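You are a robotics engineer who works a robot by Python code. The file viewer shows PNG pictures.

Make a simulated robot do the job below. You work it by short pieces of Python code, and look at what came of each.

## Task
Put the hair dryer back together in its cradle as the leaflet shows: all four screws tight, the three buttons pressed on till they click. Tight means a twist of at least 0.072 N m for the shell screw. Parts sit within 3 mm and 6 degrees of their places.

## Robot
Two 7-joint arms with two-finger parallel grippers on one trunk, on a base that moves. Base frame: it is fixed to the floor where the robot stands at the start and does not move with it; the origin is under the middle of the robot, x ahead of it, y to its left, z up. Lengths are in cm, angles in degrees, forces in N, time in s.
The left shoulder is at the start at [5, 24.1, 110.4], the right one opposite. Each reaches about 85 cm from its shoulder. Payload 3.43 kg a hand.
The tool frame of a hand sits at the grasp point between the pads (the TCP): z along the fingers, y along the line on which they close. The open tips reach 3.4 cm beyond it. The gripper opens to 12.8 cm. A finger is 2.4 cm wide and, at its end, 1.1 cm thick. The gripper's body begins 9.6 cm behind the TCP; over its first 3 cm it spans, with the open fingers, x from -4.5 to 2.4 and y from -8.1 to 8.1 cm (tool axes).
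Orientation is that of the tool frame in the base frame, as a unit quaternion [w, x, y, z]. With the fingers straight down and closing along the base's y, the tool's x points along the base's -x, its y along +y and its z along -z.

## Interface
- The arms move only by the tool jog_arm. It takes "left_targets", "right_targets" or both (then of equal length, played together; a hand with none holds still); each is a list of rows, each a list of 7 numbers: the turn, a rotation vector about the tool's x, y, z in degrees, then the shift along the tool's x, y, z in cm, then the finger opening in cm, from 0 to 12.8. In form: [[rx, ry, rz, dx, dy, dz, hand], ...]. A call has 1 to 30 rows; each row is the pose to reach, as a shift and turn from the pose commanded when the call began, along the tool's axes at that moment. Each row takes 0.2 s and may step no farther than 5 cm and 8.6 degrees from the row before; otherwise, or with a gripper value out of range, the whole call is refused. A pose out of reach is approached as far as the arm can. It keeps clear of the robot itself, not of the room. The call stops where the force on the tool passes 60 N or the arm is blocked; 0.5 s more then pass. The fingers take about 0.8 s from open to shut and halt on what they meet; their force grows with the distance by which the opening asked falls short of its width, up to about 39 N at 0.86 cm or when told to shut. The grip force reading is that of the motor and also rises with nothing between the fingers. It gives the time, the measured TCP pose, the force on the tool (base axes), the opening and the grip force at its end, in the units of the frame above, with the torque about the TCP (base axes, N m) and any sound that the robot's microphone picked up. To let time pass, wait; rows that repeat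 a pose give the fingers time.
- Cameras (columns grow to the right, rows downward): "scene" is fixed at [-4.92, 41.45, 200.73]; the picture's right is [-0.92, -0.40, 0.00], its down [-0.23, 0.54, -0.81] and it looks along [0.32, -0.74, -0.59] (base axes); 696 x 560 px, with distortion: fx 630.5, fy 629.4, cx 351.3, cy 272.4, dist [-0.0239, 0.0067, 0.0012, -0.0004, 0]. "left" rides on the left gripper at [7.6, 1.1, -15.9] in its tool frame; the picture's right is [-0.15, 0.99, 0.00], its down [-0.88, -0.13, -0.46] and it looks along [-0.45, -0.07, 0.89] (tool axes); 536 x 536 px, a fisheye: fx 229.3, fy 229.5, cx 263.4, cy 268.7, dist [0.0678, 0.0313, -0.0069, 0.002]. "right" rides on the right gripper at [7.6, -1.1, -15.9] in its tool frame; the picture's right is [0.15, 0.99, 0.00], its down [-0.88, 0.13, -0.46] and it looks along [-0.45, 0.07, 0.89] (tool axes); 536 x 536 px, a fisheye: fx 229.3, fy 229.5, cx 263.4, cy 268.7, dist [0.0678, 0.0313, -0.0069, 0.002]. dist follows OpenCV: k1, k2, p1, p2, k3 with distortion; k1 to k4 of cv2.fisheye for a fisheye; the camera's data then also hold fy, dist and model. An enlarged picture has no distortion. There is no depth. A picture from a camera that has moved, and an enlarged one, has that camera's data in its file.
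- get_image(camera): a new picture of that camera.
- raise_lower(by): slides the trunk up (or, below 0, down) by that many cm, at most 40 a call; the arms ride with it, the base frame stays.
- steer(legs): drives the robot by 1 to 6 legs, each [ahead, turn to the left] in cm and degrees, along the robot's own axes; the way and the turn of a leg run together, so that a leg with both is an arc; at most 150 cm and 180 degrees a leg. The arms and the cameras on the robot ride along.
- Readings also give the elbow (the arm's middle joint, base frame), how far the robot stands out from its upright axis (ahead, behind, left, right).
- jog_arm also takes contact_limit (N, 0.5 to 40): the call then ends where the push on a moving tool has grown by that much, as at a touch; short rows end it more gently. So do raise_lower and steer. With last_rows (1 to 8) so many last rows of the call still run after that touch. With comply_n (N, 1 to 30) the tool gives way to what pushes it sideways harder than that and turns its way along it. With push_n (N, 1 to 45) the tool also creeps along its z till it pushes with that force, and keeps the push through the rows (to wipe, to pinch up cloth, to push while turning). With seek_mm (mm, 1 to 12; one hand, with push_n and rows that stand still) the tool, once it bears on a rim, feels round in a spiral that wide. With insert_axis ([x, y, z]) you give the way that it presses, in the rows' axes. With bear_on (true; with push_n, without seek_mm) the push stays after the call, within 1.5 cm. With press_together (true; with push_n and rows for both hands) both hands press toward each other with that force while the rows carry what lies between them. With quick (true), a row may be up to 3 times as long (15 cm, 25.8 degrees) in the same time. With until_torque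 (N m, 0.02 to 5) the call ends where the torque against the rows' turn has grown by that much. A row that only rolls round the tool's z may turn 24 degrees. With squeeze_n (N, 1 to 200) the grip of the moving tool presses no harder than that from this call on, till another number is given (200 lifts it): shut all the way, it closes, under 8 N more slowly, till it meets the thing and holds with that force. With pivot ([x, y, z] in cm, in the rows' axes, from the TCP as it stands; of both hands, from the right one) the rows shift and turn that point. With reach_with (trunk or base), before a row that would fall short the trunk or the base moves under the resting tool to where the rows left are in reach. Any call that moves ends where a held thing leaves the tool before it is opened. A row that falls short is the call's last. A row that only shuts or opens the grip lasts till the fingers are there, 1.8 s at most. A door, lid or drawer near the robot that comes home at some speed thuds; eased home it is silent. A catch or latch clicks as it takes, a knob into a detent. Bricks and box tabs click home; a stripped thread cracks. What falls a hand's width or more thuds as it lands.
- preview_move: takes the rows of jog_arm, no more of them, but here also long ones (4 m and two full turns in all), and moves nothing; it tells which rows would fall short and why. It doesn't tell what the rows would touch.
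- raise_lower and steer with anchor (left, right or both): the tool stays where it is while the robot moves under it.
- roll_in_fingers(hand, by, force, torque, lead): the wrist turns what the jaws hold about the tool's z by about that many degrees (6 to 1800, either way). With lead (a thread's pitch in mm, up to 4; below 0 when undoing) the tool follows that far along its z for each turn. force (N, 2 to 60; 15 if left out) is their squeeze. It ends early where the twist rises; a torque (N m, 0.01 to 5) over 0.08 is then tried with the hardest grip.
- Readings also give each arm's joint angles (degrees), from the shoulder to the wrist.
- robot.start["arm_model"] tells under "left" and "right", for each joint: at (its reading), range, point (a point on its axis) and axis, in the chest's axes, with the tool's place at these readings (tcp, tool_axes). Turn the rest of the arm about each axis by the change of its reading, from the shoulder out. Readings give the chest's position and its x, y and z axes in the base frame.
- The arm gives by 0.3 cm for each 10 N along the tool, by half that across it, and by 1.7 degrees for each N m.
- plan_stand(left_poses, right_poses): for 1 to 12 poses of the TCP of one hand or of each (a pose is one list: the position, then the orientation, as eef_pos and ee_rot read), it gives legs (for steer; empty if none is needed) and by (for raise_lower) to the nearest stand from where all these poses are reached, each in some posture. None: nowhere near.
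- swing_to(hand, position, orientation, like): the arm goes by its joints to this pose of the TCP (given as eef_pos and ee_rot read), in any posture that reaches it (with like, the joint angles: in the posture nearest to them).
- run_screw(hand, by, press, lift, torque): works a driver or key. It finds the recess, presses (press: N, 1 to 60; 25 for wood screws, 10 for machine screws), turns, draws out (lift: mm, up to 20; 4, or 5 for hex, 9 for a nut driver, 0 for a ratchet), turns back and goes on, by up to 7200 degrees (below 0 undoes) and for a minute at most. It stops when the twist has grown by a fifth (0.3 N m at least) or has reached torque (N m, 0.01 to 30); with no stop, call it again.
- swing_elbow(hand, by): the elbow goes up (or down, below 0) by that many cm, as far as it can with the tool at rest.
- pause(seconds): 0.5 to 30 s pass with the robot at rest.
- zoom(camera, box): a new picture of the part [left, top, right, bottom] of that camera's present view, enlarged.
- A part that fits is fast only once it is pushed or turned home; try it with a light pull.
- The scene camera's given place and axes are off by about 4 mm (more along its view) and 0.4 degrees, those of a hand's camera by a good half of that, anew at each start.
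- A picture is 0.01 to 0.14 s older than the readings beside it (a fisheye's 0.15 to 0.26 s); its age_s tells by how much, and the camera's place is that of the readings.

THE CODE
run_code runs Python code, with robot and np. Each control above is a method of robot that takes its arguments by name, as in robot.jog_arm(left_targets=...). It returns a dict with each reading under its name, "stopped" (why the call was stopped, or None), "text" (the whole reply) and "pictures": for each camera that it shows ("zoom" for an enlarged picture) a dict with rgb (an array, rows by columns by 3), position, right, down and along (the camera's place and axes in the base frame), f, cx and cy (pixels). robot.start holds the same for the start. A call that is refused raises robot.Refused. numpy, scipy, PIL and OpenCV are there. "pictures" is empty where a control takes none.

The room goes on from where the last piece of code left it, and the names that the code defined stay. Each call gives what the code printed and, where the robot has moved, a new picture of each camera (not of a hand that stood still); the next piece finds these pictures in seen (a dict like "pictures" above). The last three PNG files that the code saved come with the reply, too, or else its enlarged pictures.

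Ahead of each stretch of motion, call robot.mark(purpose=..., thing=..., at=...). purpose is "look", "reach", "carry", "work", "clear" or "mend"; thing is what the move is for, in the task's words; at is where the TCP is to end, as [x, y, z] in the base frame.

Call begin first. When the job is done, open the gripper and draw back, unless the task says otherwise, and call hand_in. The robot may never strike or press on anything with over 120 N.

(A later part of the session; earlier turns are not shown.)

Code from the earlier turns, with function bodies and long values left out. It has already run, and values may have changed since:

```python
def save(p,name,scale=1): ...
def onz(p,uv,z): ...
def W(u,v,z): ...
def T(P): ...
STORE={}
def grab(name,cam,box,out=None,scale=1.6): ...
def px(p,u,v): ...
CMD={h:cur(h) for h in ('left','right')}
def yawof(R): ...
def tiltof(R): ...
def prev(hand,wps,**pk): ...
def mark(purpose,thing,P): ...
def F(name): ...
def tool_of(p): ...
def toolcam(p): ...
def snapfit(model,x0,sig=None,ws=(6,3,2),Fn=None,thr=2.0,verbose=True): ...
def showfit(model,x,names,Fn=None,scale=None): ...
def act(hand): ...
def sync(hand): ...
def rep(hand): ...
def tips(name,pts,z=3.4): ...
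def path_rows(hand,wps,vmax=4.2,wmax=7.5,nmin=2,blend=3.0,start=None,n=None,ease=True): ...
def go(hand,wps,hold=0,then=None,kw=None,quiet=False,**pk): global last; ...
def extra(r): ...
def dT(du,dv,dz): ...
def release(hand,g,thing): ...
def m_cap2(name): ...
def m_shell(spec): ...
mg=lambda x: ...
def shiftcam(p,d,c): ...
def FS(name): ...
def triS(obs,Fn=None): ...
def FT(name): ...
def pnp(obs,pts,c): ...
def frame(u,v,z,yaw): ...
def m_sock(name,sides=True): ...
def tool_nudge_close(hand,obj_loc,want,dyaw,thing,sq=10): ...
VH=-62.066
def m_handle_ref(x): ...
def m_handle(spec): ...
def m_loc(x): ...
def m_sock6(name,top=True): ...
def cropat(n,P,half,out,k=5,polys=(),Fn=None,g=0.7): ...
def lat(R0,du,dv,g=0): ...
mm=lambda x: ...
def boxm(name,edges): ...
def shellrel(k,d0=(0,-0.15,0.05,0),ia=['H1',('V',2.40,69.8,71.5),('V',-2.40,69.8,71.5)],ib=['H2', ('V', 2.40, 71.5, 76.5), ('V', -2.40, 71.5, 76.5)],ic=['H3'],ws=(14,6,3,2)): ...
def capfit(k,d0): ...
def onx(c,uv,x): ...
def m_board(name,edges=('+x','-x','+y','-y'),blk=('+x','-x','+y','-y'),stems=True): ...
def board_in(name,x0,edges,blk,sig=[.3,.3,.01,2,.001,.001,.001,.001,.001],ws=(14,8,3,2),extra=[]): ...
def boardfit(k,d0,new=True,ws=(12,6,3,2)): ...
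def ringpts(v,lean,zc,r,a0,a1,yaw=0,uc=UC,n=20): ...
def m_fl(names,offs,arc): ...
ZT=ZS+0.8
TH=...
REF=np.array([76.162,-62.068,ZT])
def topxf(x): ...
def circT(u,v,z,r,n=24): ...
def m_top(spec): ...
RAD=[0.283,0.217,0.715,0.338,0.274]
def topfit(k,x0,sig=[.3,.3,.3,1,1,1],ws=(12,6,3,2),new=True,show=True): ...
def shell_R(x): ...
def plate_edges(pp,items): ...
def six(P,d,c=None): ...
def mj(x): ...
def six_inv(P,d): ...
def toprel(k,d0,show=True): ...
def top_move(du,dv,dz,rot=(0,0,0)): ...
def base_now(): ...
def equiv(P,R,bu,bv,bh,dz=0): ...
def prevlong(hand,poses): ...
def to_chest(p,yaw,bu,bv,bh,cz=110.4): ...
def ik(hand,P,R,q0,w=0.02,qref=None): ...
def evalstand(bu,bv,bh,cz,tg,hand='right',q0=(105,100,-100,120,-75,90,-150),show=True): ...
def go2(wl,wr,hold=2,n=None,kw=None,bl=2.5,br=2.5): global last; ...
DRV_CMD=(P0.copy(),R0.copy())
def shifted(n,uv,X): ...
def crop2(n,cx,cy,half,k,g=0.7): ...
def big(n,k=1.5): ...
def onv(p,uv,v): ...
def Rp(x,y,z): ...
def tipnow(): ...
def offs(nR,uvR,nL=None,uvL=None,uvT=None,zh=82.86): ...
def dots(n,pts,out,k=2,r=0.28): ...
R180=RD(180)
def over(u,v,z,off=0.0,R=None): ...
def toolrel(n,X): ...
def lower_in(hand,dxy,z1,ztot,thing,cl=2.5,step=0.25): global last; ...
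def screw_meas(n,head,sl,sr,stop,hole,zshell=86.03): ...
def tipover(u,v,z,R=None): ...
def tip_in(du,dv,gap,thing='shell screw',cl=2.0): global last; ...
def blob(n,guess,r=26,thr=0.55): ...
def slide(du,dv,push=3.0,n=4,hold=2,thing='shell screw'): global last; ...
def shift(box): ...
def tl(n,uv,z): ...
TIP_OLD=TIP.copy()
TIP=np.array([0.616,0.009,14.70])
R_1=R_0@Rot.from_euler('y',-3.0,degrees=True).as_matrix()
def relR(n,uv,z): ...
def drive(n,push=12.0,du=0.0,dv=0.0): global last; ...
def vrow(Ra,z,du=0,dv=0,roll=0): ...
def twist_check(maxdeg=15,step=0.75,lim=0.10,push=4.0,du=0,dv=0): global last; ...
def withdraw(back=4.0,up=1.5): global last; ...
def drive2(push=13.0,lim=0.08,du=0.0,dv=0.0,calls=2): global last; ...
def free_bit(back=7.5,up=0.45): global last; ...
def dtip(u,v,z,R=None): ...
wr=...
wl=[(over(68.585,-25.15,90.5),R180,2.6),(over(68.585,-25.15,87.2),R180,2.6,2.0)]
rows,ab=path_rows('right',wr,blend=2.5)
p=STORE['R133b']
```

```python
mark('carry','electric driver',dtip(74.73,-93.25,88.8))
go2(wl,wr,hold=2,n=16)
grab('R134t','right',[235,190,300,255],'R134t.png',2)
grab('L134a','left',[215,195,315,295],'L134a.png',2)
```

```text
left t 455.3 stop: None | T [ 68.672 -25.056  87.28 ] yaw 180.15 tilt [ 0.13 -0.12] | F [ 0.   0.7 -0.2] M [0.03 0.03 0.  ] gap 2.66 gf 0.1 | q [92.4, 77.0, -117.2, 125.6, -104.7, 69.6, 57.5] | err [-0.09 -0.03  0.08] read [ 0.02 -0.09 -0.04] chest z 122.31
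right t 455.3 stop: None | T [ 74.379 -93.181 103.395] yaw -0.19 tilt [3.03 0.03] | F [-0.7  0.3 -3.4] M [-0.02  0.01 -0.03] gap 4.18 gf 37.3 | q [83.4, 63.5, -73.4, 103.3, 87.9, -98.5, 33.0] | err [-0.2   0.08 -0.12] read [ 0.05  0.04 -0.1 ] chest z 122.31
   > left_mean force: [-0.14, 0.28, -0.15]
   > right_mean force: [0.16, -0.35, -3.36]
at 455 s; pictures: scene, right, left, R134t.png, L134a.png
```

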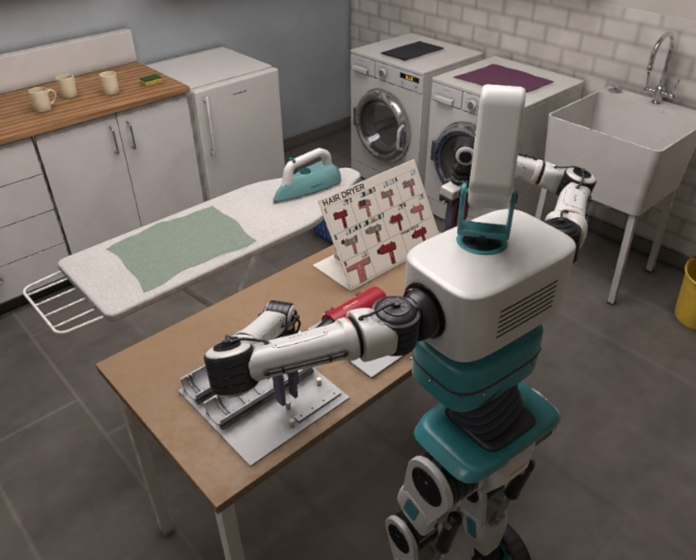

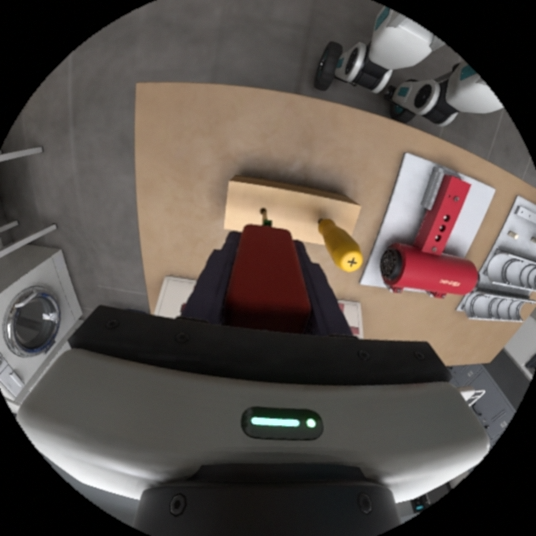

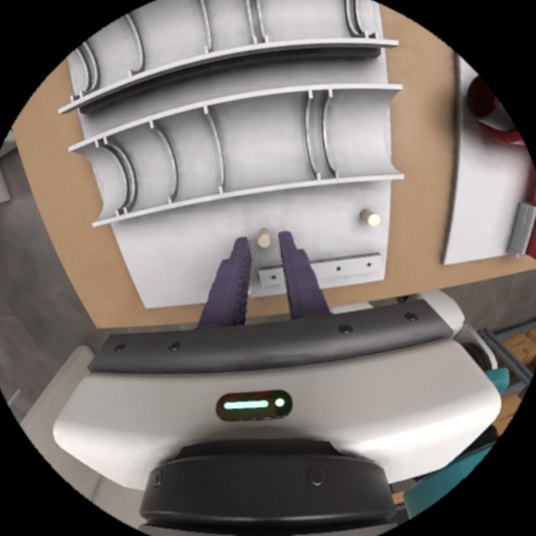

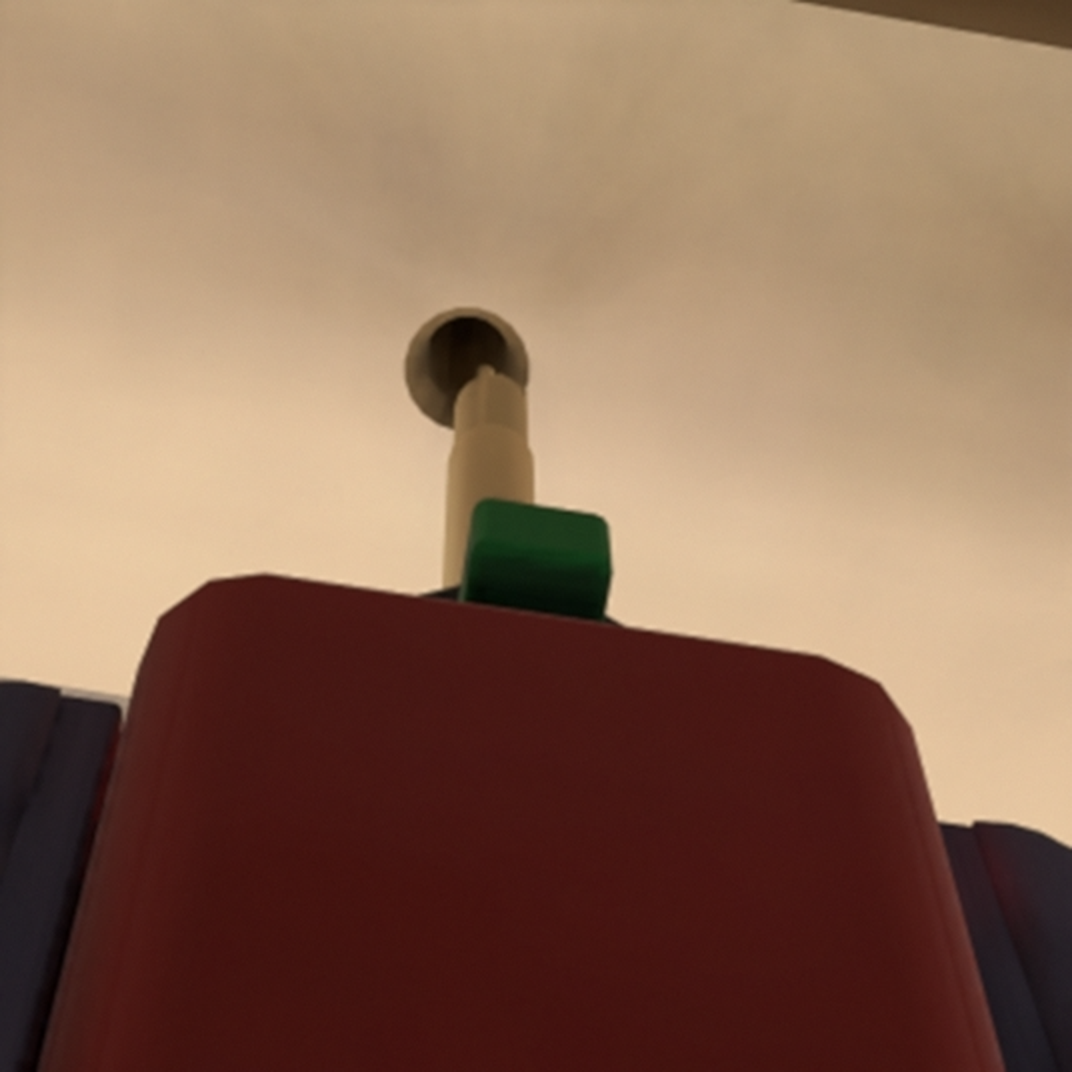

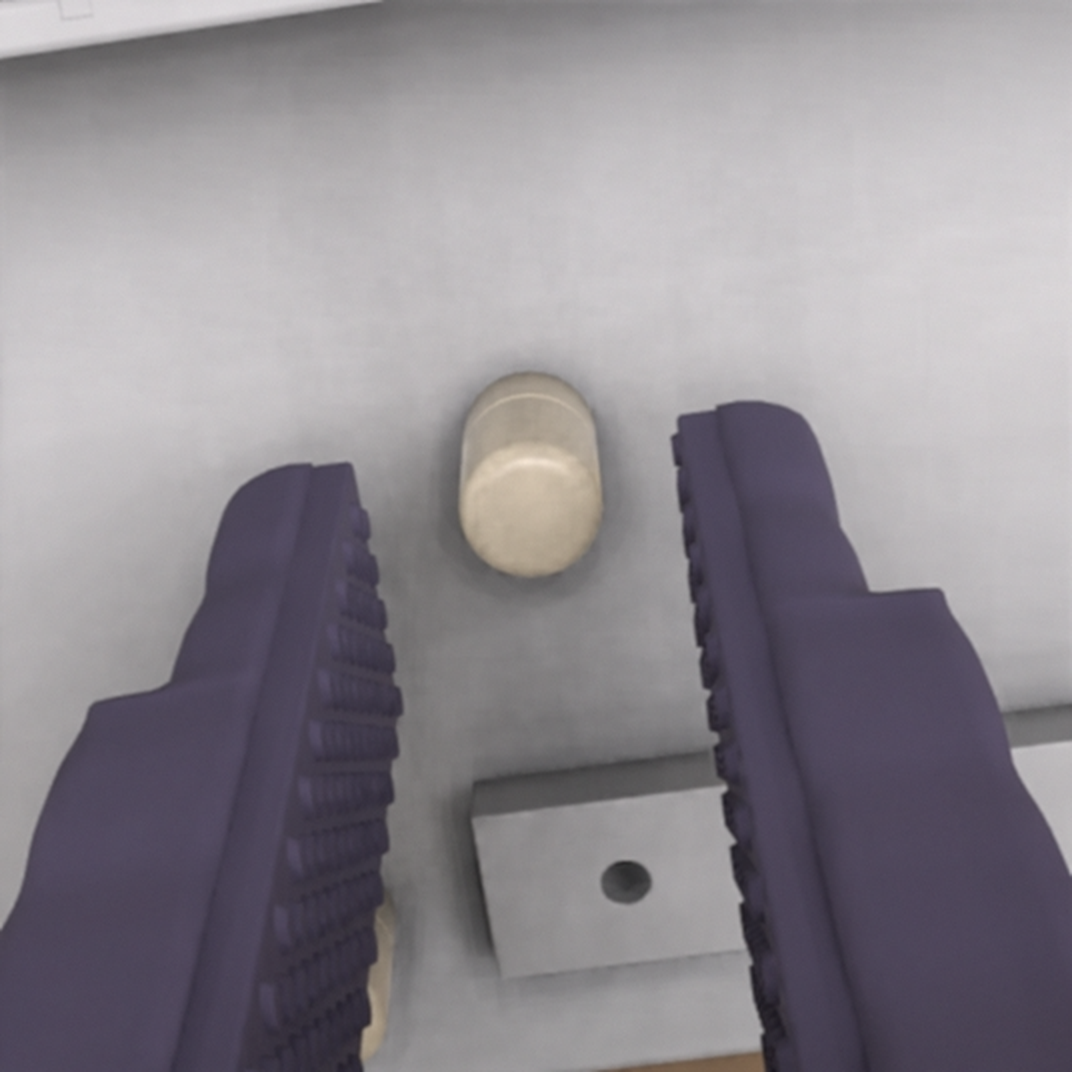

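```python
print('hole rel bit axis',relR('R134t',(467,368),87.5), 'abs',T(onz(F('R134t'),px(STORE['R134t'],467,368),87.5)).round(2))
print('r',np.linalg.norm(onz(F('R134t'),px(STORE['R134t'],405,368),87.5)-onz(F('R134t'),px(STORE['R134t'],529,368),87.5))/2)
P,R=tool_of(STORE['R134t']); print('tip',T(P+R@TIP))
print('DRV_CMD tip',T(DRV_CMD[0]+DRV_CMD[1]@TIP_OLD))
P,R=tool_of(STORE['R70t']); print('R70 tip',T(P+R@TIP_OLD),tiltof(R),yawof(R))
n='L134a'
X=onz(F(n),px(STORE[n],531,510),83.05); print(T(X),toolrel(n,X))
X1=onz(F(n),px(STORE[n],460,507),83.0);X2=onz(F(n),px(STORE[n],603,507),83.0); print(np.linalg.norm(X1-X2))
X=onz(F(n),px(STORE[n],529,372),80.8); print(T(X))
for z in (81.2,81.4,81.6): print(z,T(onz(F(n),px(STORE[n],530,394),z)))
```

```text
hole rel bit axis [ 0.277 -0.205] abs [ 74.82 -93.37  87.5 ]
r 0.5353694973835152
tip [ 74.542 -93.161  88.683]
DRV_CMD tip [ 74.794 -93.328  80.88 ]
R70 tip [ 74.815 -93.441  81.064] [-0.104 -0.126] 0.05147947338736003
[ 68.656 -25.2    83.05 ] [-0.026  0.136  4.231]
1.3136317292381385
[ 69.266 -25.276  80.8  ]
81.2 [ 69.167 -25.27   81.2  ]
81.4 [ 69.23  -25.279  81.4  ]
81.6 [ 69.292 -25.287  81.6  ]
at 455 s; pictures: none, as the robot has not moved
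```

```python
Pa,Ra=act('right')
du,dv=0.26,-0.19
mark('carry','electric driver',Pa+dT(du,dv,-7.75))
zs=[0.25,0.55,0.9,1.3]+list(np.arange(1.8,6.81,0.5))+[7.1,7.3]+list(np.arange(7.4,8.31,0.1))
rows=[vrow(Ra,-z,du*min(1,(i+1)/2),dv*min(1,(i+1)/2)) for i,z in enumerate(zs)]
print(len(rows))
last=robot.jog_arm(right_targets=rows,contact_limit=2.0); sync('right'); rep('right'); extra(last)
print('went',T(CMD['right'][0]-Pa).round(2),'tip',T(tipnow()))
grab('R135t','right',[235,190,300,255],'R135t.png',1)
print(STORE['R70a'].keys())
```

```text
27
right t 460.8 stop: stopped in row 25 (right hand): the force on the tool changed by as much as was asked; the commanded pose now lies on the row's line, as far along as the tool got | T [ 74.677 -93.38   95.589] yaw -0.20 tilt [3.06 0.  ] | F [-0.3  0.2 -2.5] M [0.02 0.04 0.  ] gap 4.18 gf 36.9 | q [76.8, 63.7, -78.7, 102.5, 82.6, -88.0, 32.2] | err [0. 0. 0.] read [0.06 0.03 0.02] chest z 122.3
   > stopped in row 25 (right hand): the force on the tool changed by as much as was asked; the commanded pose now lies on the row's line, as far along as the tool got
went [ 0.3  -0.2  -7.81] tip [ 74.847 -93.368  80.877]
dict_keys(['position', 'right', 'down', 'along', 'f', 'cx', 'cy', 'age_s', 'rgb', 'cam', 'tcp', 'R', 'scale'])
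at 461 s; pictures: scene, right, R135t.png
```

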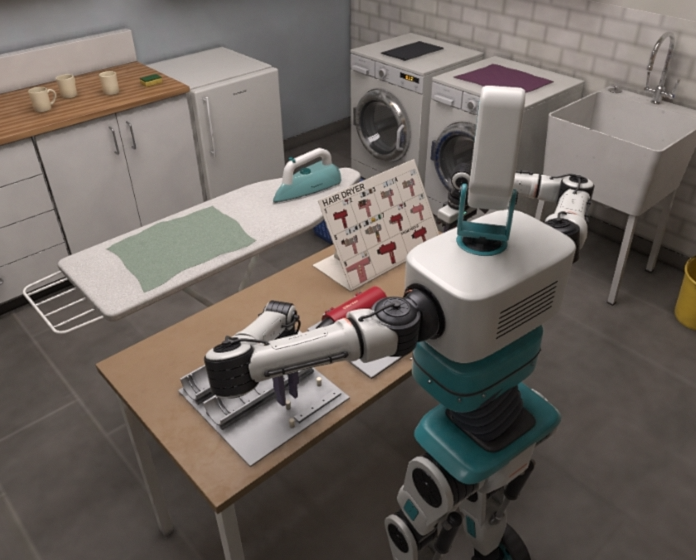

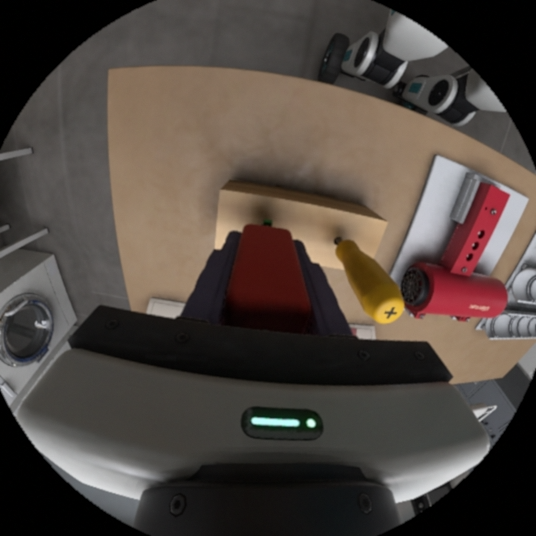

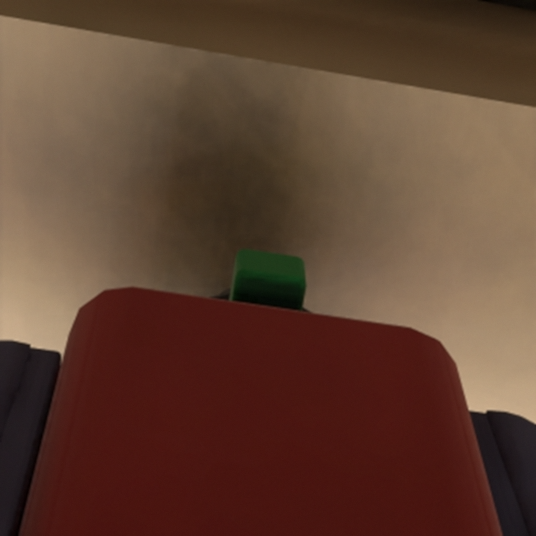

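```python
release('right',5.8,'electric driver')
P0,R0=CMD['right']; Pt=P0+dT(0,0,12.5)
mark('clear','electric driver',Pt)
go('right',[(P0+dT(0,0,1.0),R0,5.8,1.2),(Pt,R0,5.8,3.0)],hold=1,blend=1.5)
grab('R136a','right',[200,150,380,330],'R136a.png',1.6)
```

```text
right t 463.4 stop: None | T [ 74.617 -93.505 108.172] yaw -0.22 tilt [3.08 0.02] | F [ 0.3 -0.4  0.1] M [ 0.03  0.01 -0.01] gap 5.8 gf 0.0 | q [88.3, 61.8, -70.5, 100.4, 90.9, -105.2, 32.4] | err [-0.06 -0.12  0.08] read [-0.11  0.2  -0.11] chest z 122.31
at 463 s; pictures: scene, right, R136a.png
```

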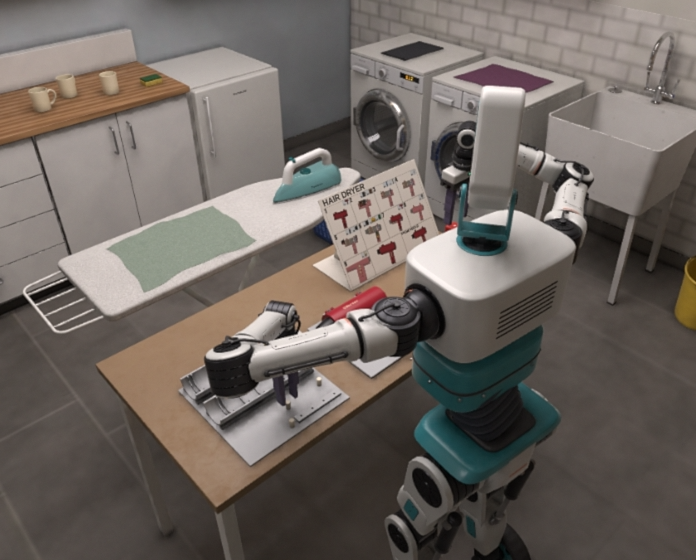

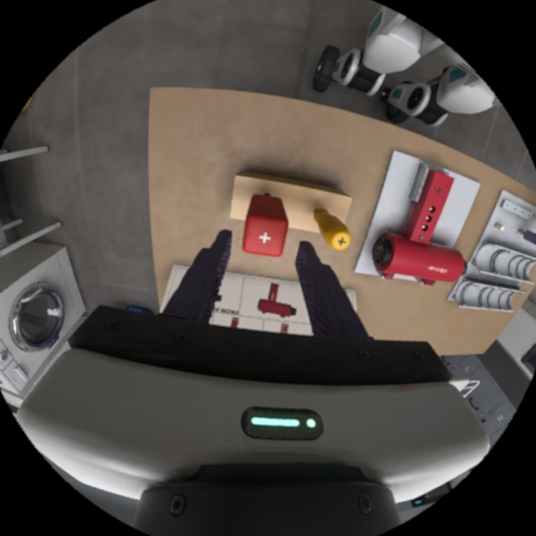

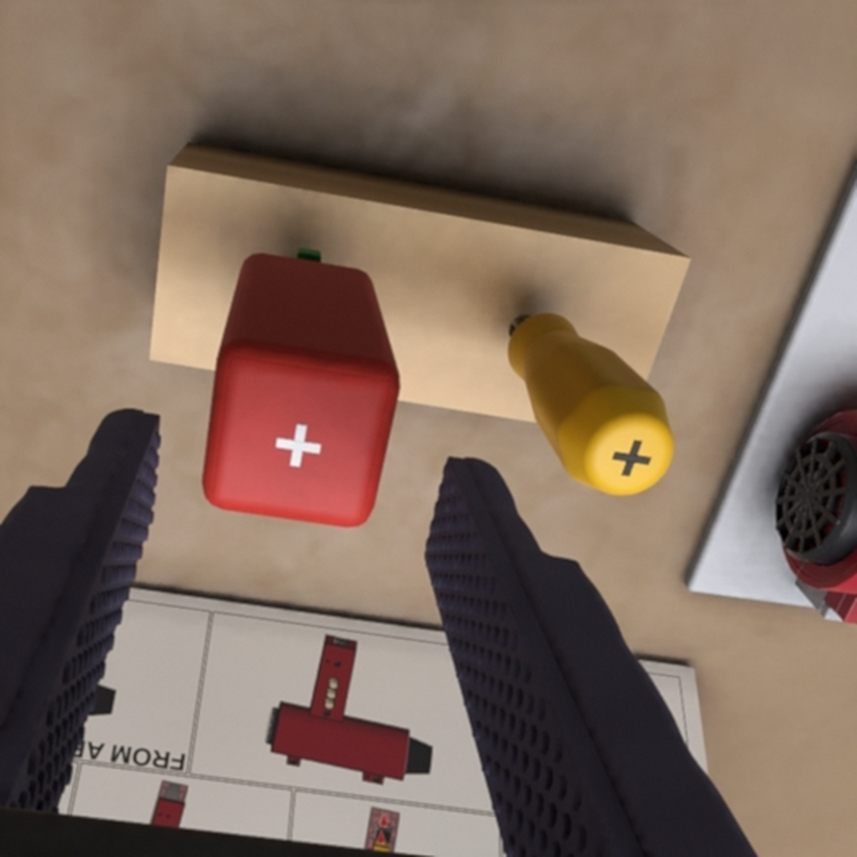

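```python
grab('S137a','scene',[325,240,385,290],'S137a.png',1.6)
grab('R137b','right',[400,170,460,250],'R137b.png',1.6)
print([k for k in STORE if 'leaf' in k.lower() or k.startswith('S')][:60])
```

```text
['S1tray', 'S1top', 'S1drv', 'S0top', 'S0tr', 'S0sm', 'S0drv', 'S0cr', 'S2cr', 'S2leaf9', 'S35cr', 'S38a', 'S45cr', 'S52cr', 'S57body', 'S57top', 'L59leaf', 'S65leaf', 'S69drv', 'S69cr', 'S73', 'S85leaf', 'S111', 'S137a']
at 463 s; pictures: S137a.png, R137b.png
```

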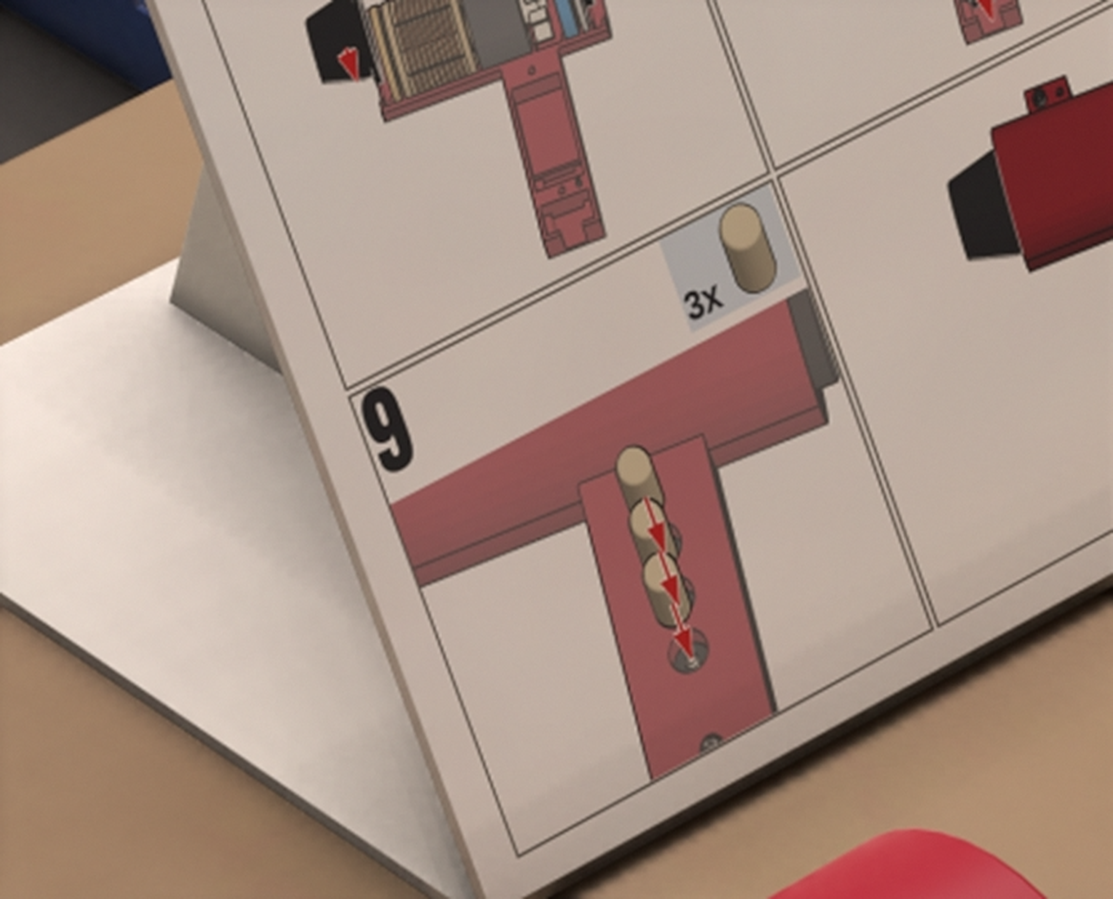

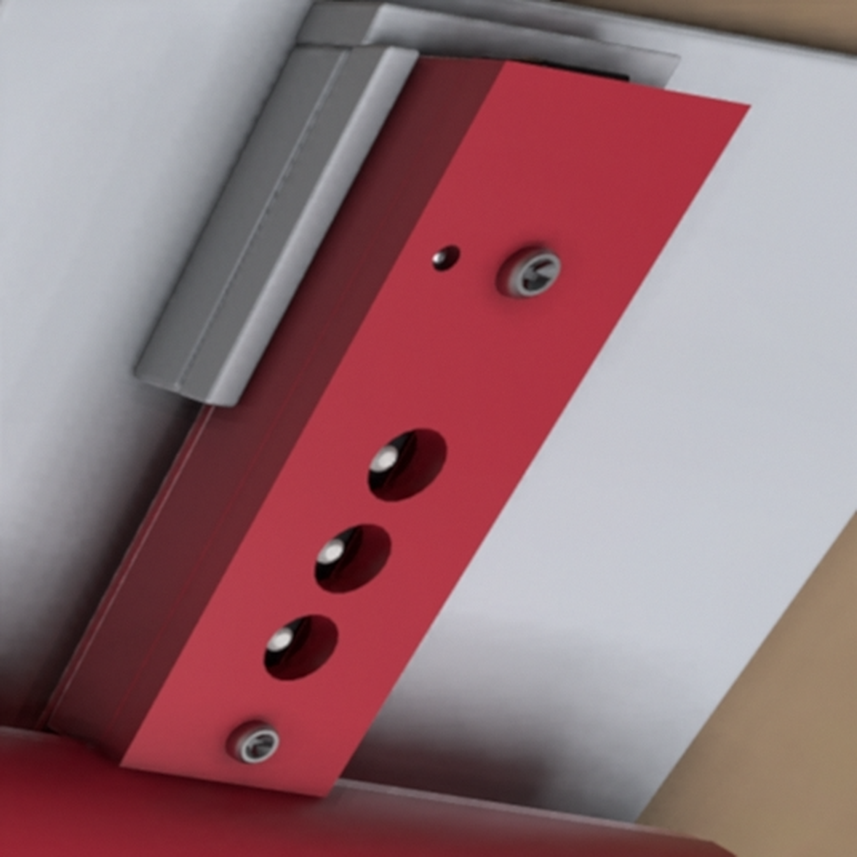

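```python
tool_nudge_close('left',(-0.026,0.136,4.15),(-0.18,0.12,2.38),0,'button',sq=25)
grab('L138a','left',[235,210,295,270],'L138a.png',2)
```

```text
left t 466.1 stop: None | T [ 68.946 -25.113  85.574] yaw 180.19 tilt [0.12 0.01] | F [ 1.2 -0.8 -0.1] M [0.01 0.   0.  ] gap 1.21 gf 22.5 | q [90.0, 75.4, -117.8, 123.8, -106.3, 67.1, 58.1] | err [ 0.12 -0.05  0.1 ] read [-0.04  0.08 -0.12] chest z 122.31
   > left_mean force: [-0.15, 0.02, 0.03]
   > right_mean force: [-0.03, 0.0, 0.14]
at 466 s; pictures: scene, left, L138a.png
```

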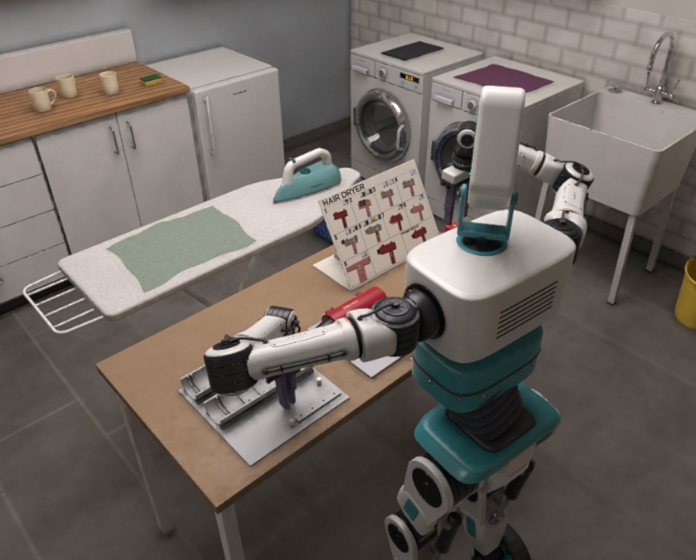

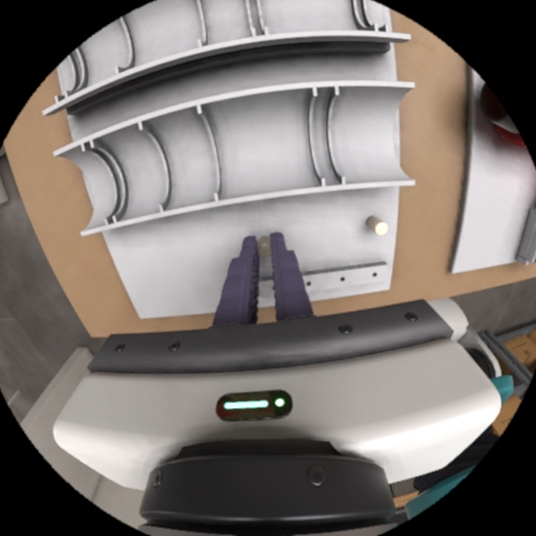

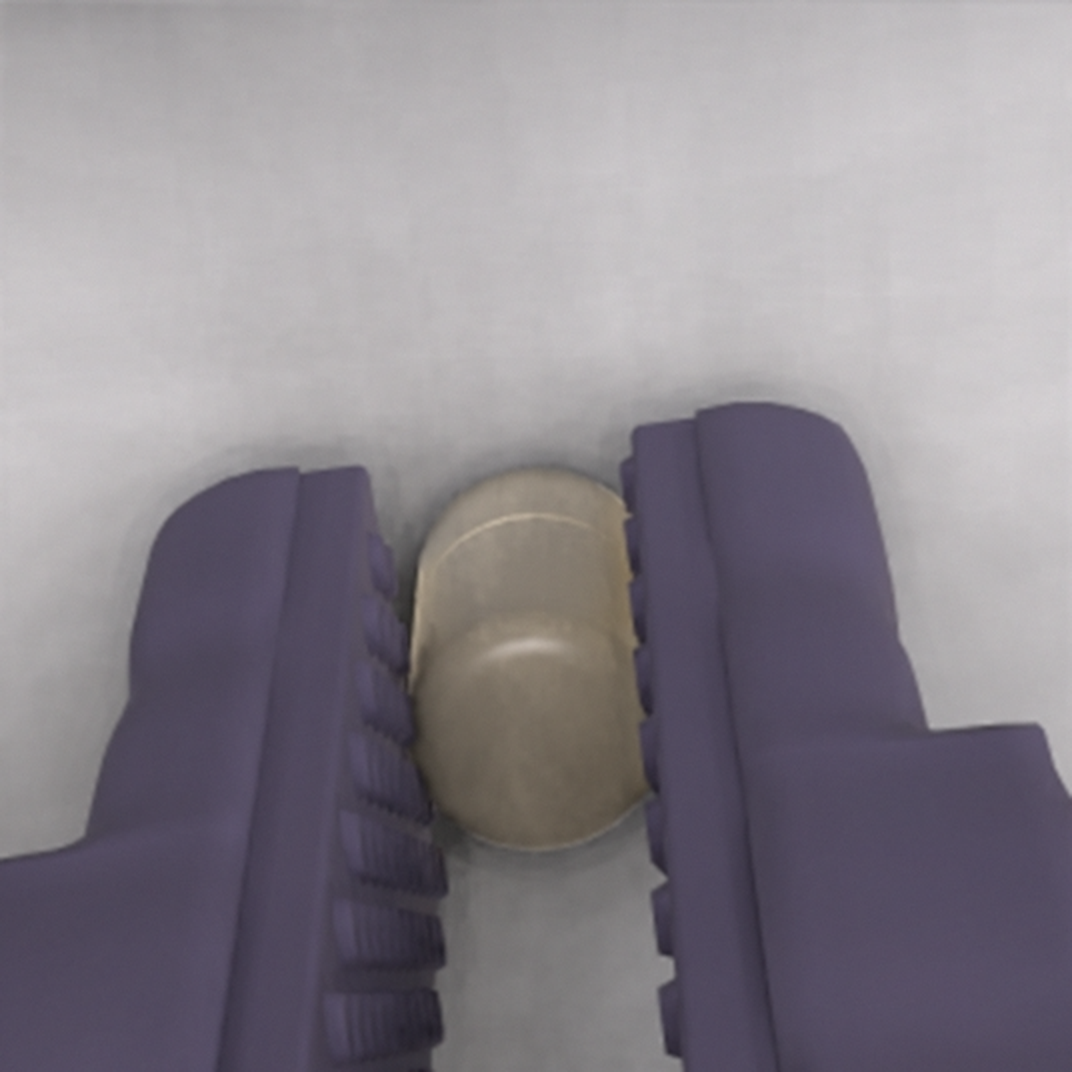

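```python
def btn_in_tool(n,far,near,zb=4.73,zt=2.48,r=0.655):
    a=tips(n,[far],zb)[0]; b=tips(n,[near],zt)[0]; c=toolcam(STORE[n])['position']
    da=(c-a)[:2]; da/=np.linalg.norm(da); db=(c-b)[:2]; db/=np.linalg.norm(db)
    cb=a[:2]-r*da; ct=b[:2]+r*db
    print('bottom',cb.round(3),'top',ct.round(3)); return cb,ct
cb,ct=btn_in_tool('L138a',(543,467),(538,851))
BT=np.r_[cb,4.73]
def bover(u,v,zb): return W(u,v,zb)-R180@BT
Pt=bover(70.33,-62.38,86.03+0.9)
P0,R0=CMD['left']; mark('carry','button',bover(70.33,-62.38,84.8))
a=P0+dT(0,-0.3,3.0); b=P0+dT(0.3,-6,7.6); c=Pt+dT(0,3,1.6)
go('left',[(a,R180,0,2.5),(b,R180,0),(c,R180,0),(Pt,R180,0,1.5)],hold=2,blend=2.5)
grab('L139a','left',[235,210,295,270],'L139a.png',2)
grab('L139b','left',[200,150,330,280],'L139b.png',2)
grab('R139b','right',[400,170,460,250],'R139b.png',1.6)
```

```text
bottom [-0.293  0.189] top [-0.263  0.143]
left t 469.4 stop: None | T [ 70.63  -61.991  91.784] yaw 180.18 tilt [ 0.03 -0.15] | F [-0.7 -0.1  0.2] M [ 0.   -0.01  0.03] gap 1.21 gf 22.8 | q [90.7, 6.9, -103.1, 95.5, -90.6, 76.9, 94.9] | err [0.01 0.2  0.12] read [ 0.02  0.01 -0.05] chest z 122.33
   > left_mean force: [0.16, -0.29, -0.31]
   > right_mean force: [-0.06, -0.17, 0.66]
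at 469 s; pictures: scene, left, L139a.png, L139b.png, R139b.png
```

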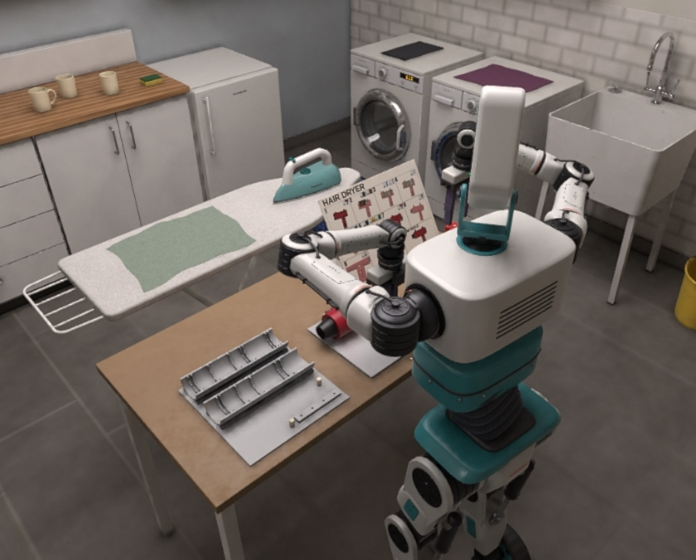

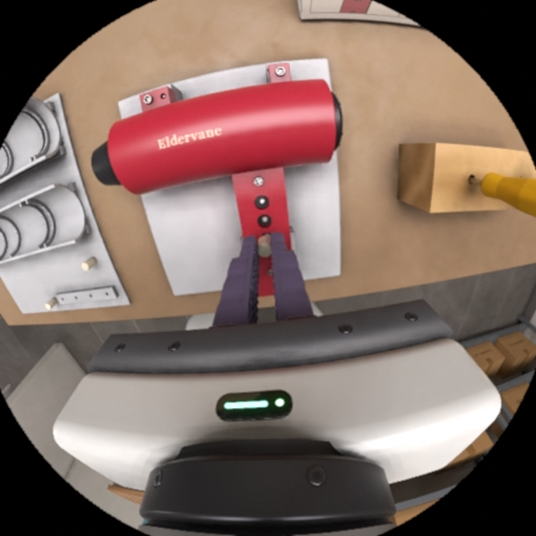

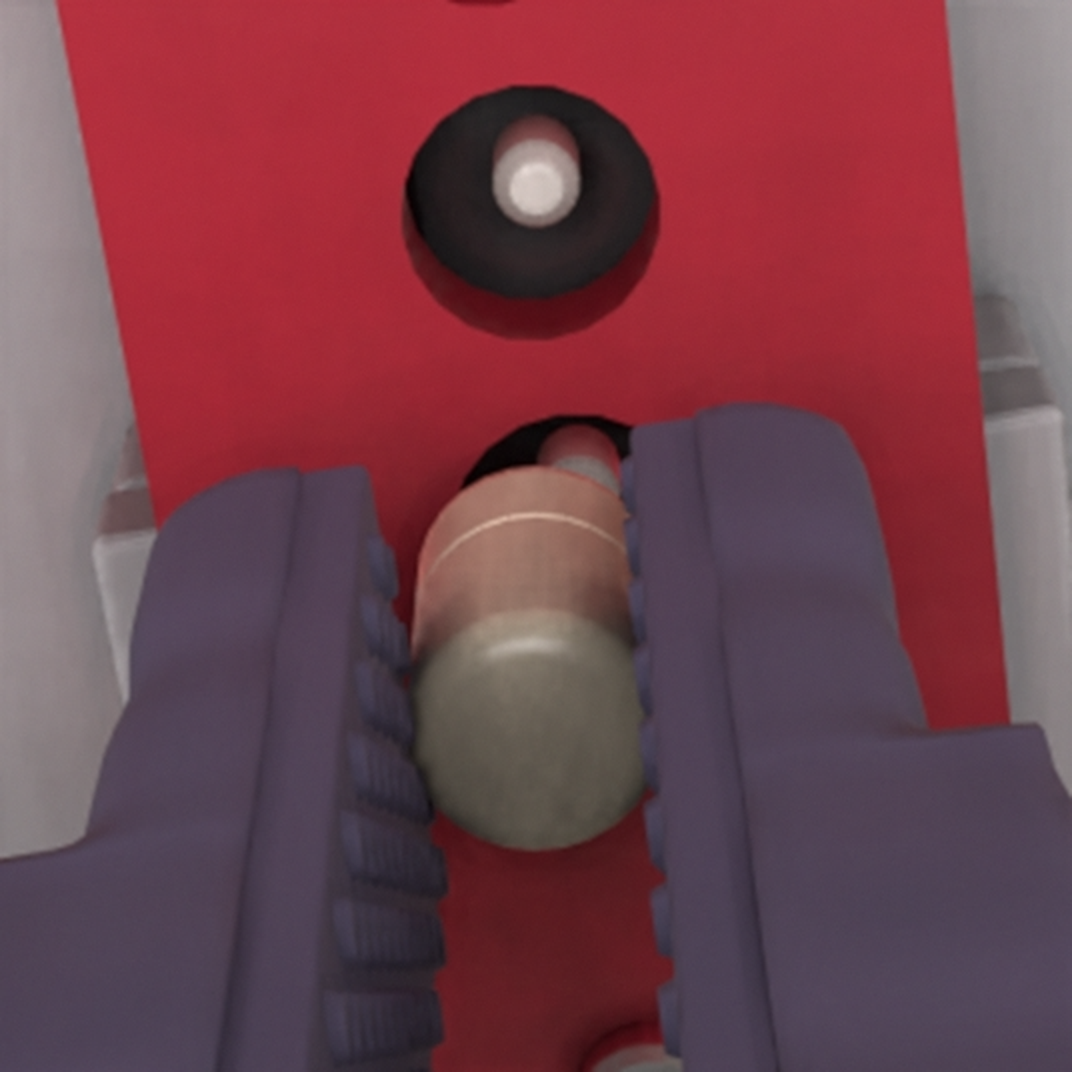

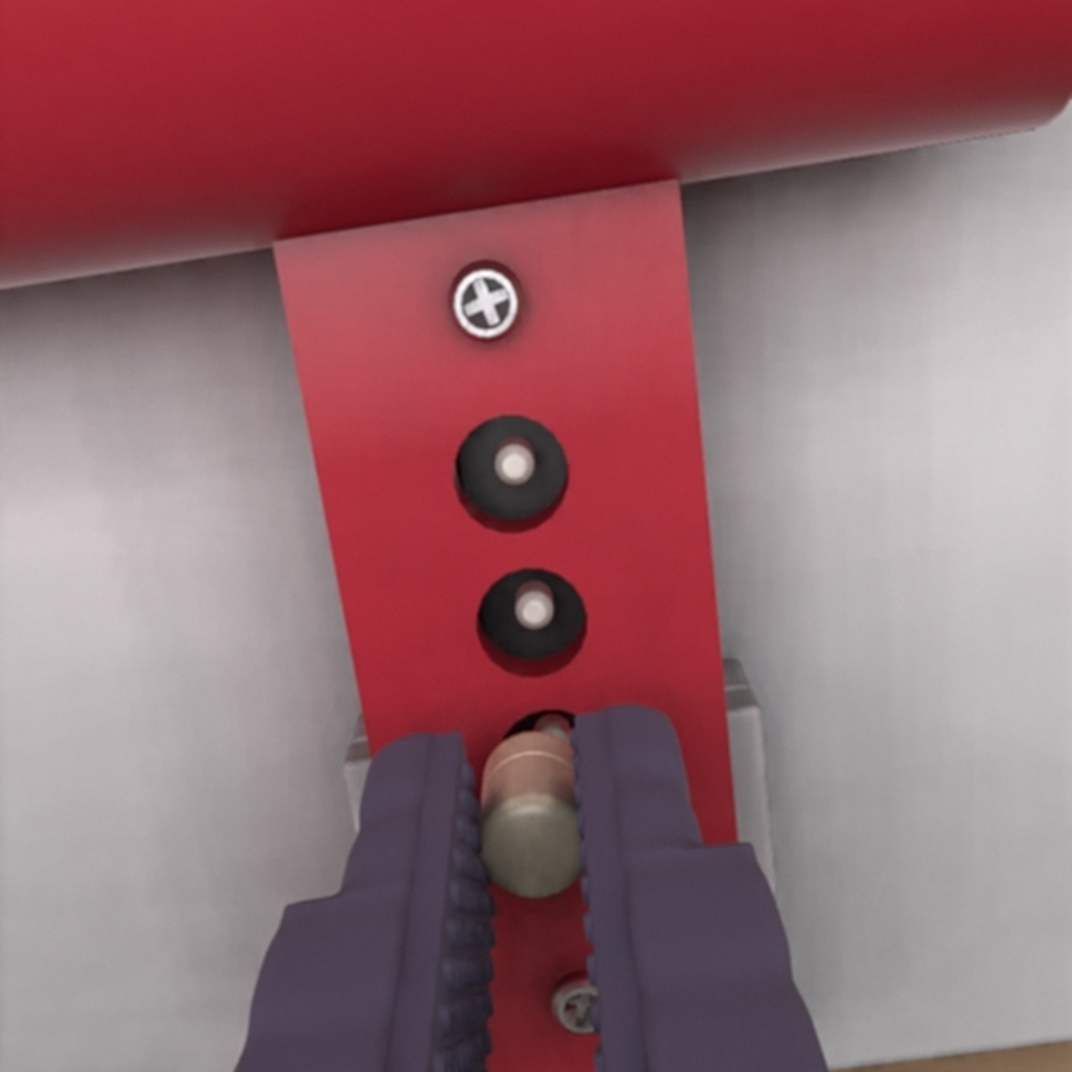

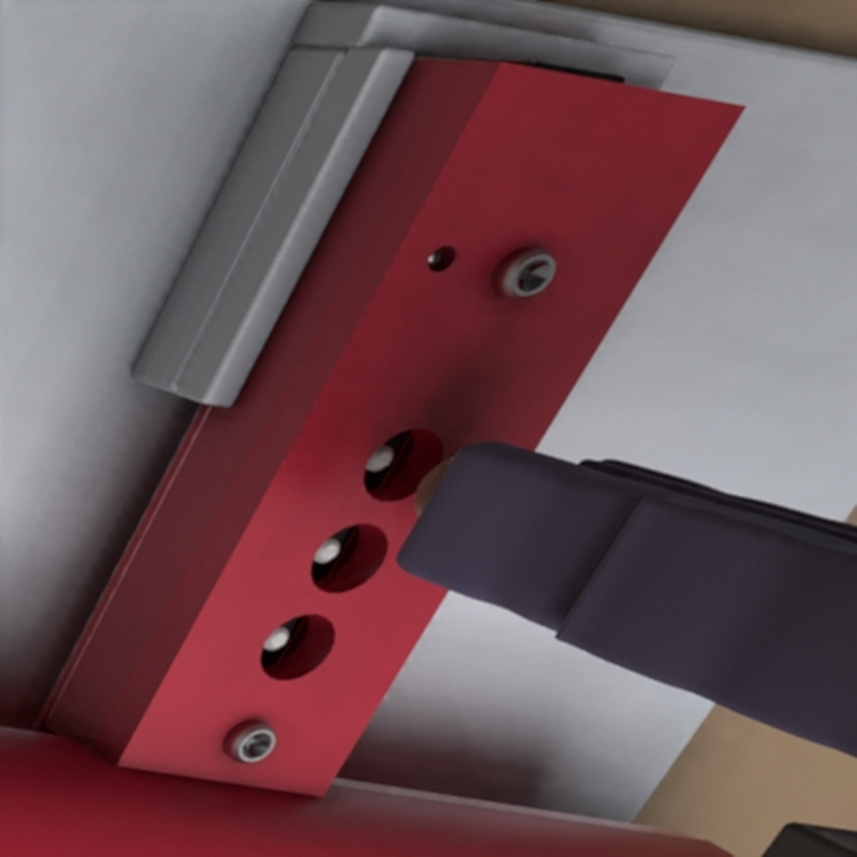

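```python
print(TH,RAD,REF,VH,ZT)
def holefit(a,b,items_a,items_b,x0=[76.19,-62.38,86.03,0,0,0]):
    spec={a:items_a,b:items_b}
    x=snapfit(m_top({k:v for k,v in spec.items() if v}),x0,sig=[1,1,0.3,0.5,0.01,0.01],ws=(8,4,2))
    return x,spec
x,spec=holefit('L139a','L139b',['B2'],['B1','B2'])
showfit(m_top({'L139a':['B2','B3'],'L139b':['B1','B2','B3']}),x,['L139a','L139b'])
for k in ('B1','B2','B3'):
    X=topxf(x)([TH[k][0],TH[k][1],ZT])[0]; print(k,T(X).round(3),toolrel('L139a',X).round(3))
print(BT)
```

```text
{'H1': (66.647, -62.064, 0), 'H2': (76.162, -62.068, 0), 'H3': (85.666, -65.267, 3), 'H4': (85.66, -53.255, 3), 'P1': (66.64, -63.585, 1), 'P4': (85.68, -54.654, 4), 'B1': (74.1, -62.066, 2), 'B2': (72.2, -62.066, 2), 'B3': (70.3, -62.066, 2)} [0.283, 0.217, 0.715, 0.338, 0.274] [ 76.162 -62.068  85.93 ] -62.066 85.92999999999999
fit [ 76.088 -62.386  86.086  -0.173   0.      0.   ] | per edge (n,mean,sd): 23/-0.3/0.4 24/0.1/0.2 24/0.2/0.2
B1 [ 74.026 -62.378  86.086] [3.392 0.383 5.701]
B2 [ 72.126 -62.372  86.086] [1.492 0.371 5.7  ]
B3 [ 70.226 -62.367  86.086] [-0.408  0.359  5.699]
[-0.293  0.189  4.73 ]
at 469 s; pictures: z1.png, z2.png
```

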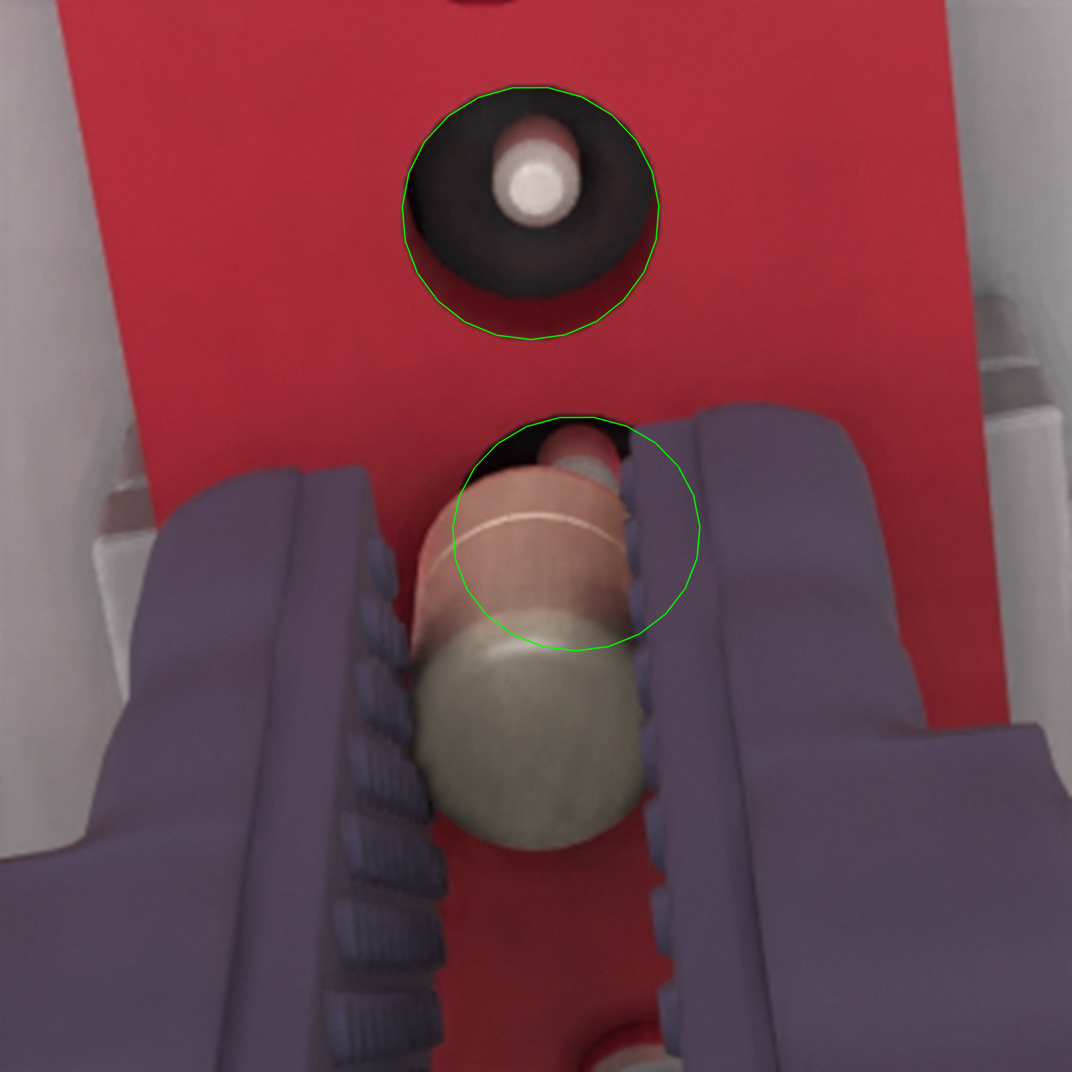

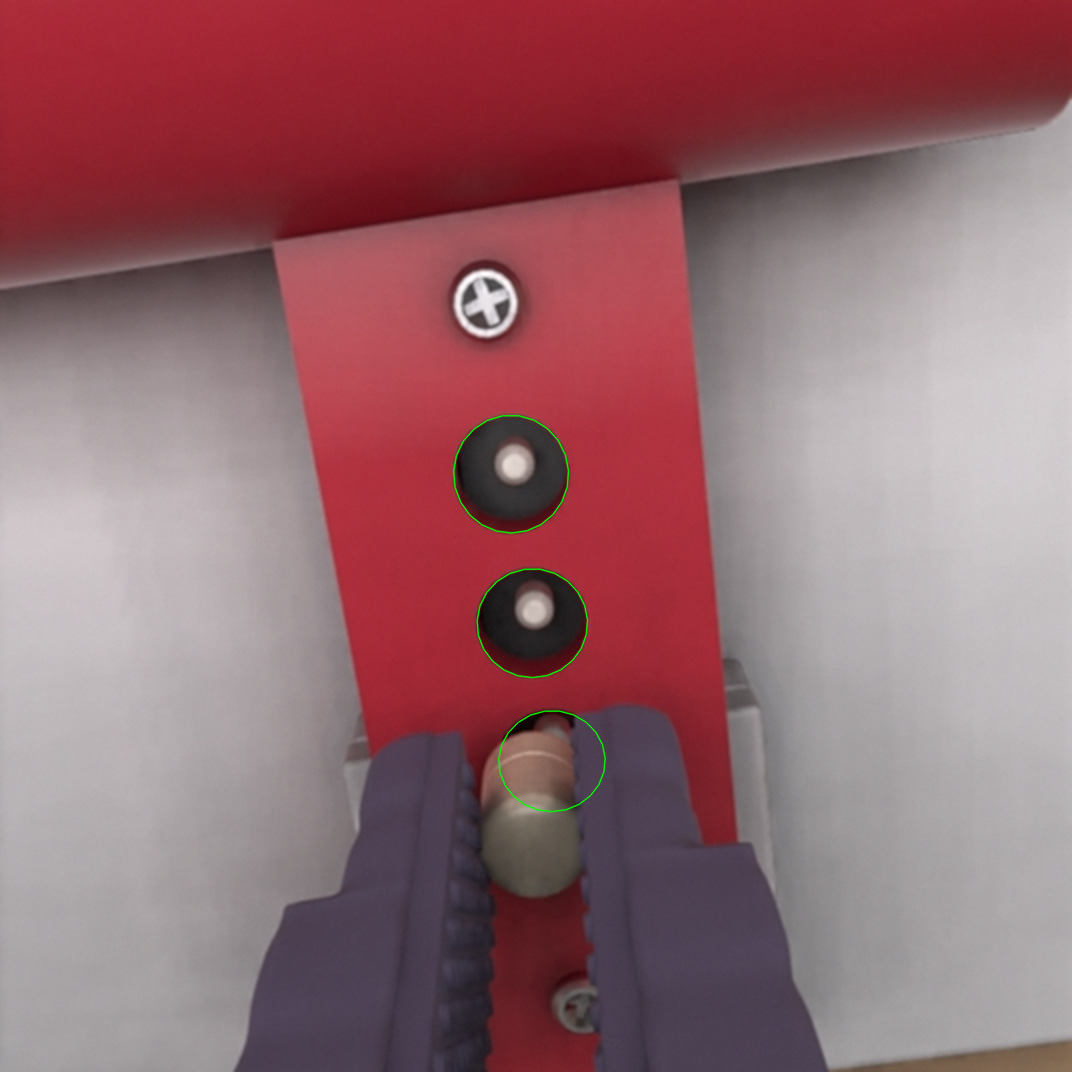

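```python
def m_btn(n,zb=4.73,r=0.655):
    P,R=tool_of(STORE[n])
    def m(x):
        a=np.radians(np.linspace(-58,30,14)+0); b=np.radians(np.linspace(135,255,14))
        Q1=np.c_[x[0]+r*np.cos(a),x[1]+r*np.sin(a),np.full(14,zb)]
        Q2=np.c_[x[2]+r*np.cos(b),x[3]+r*np.sin(b),np.full(14,zb-2.35+0.13)]
        return [(n,P+Q1@R.T),(n,P+Q2@R.T)]
    return m
mb=m_btn('L139a')
xb=snapfit(mb,[-0.29,0.17,-0.26,0.14],sig=[.3,.3,.3,.3],ws=(6,3,2))
showfit(mb,xb,['L139a'])
```

```text
fit [-0.275  0.143 -0.269  0.136] | per edge (n,mean,sd): 14/-0.0/0.2 12/0.1/0.2
at 469 s; pictures: z1.png
```

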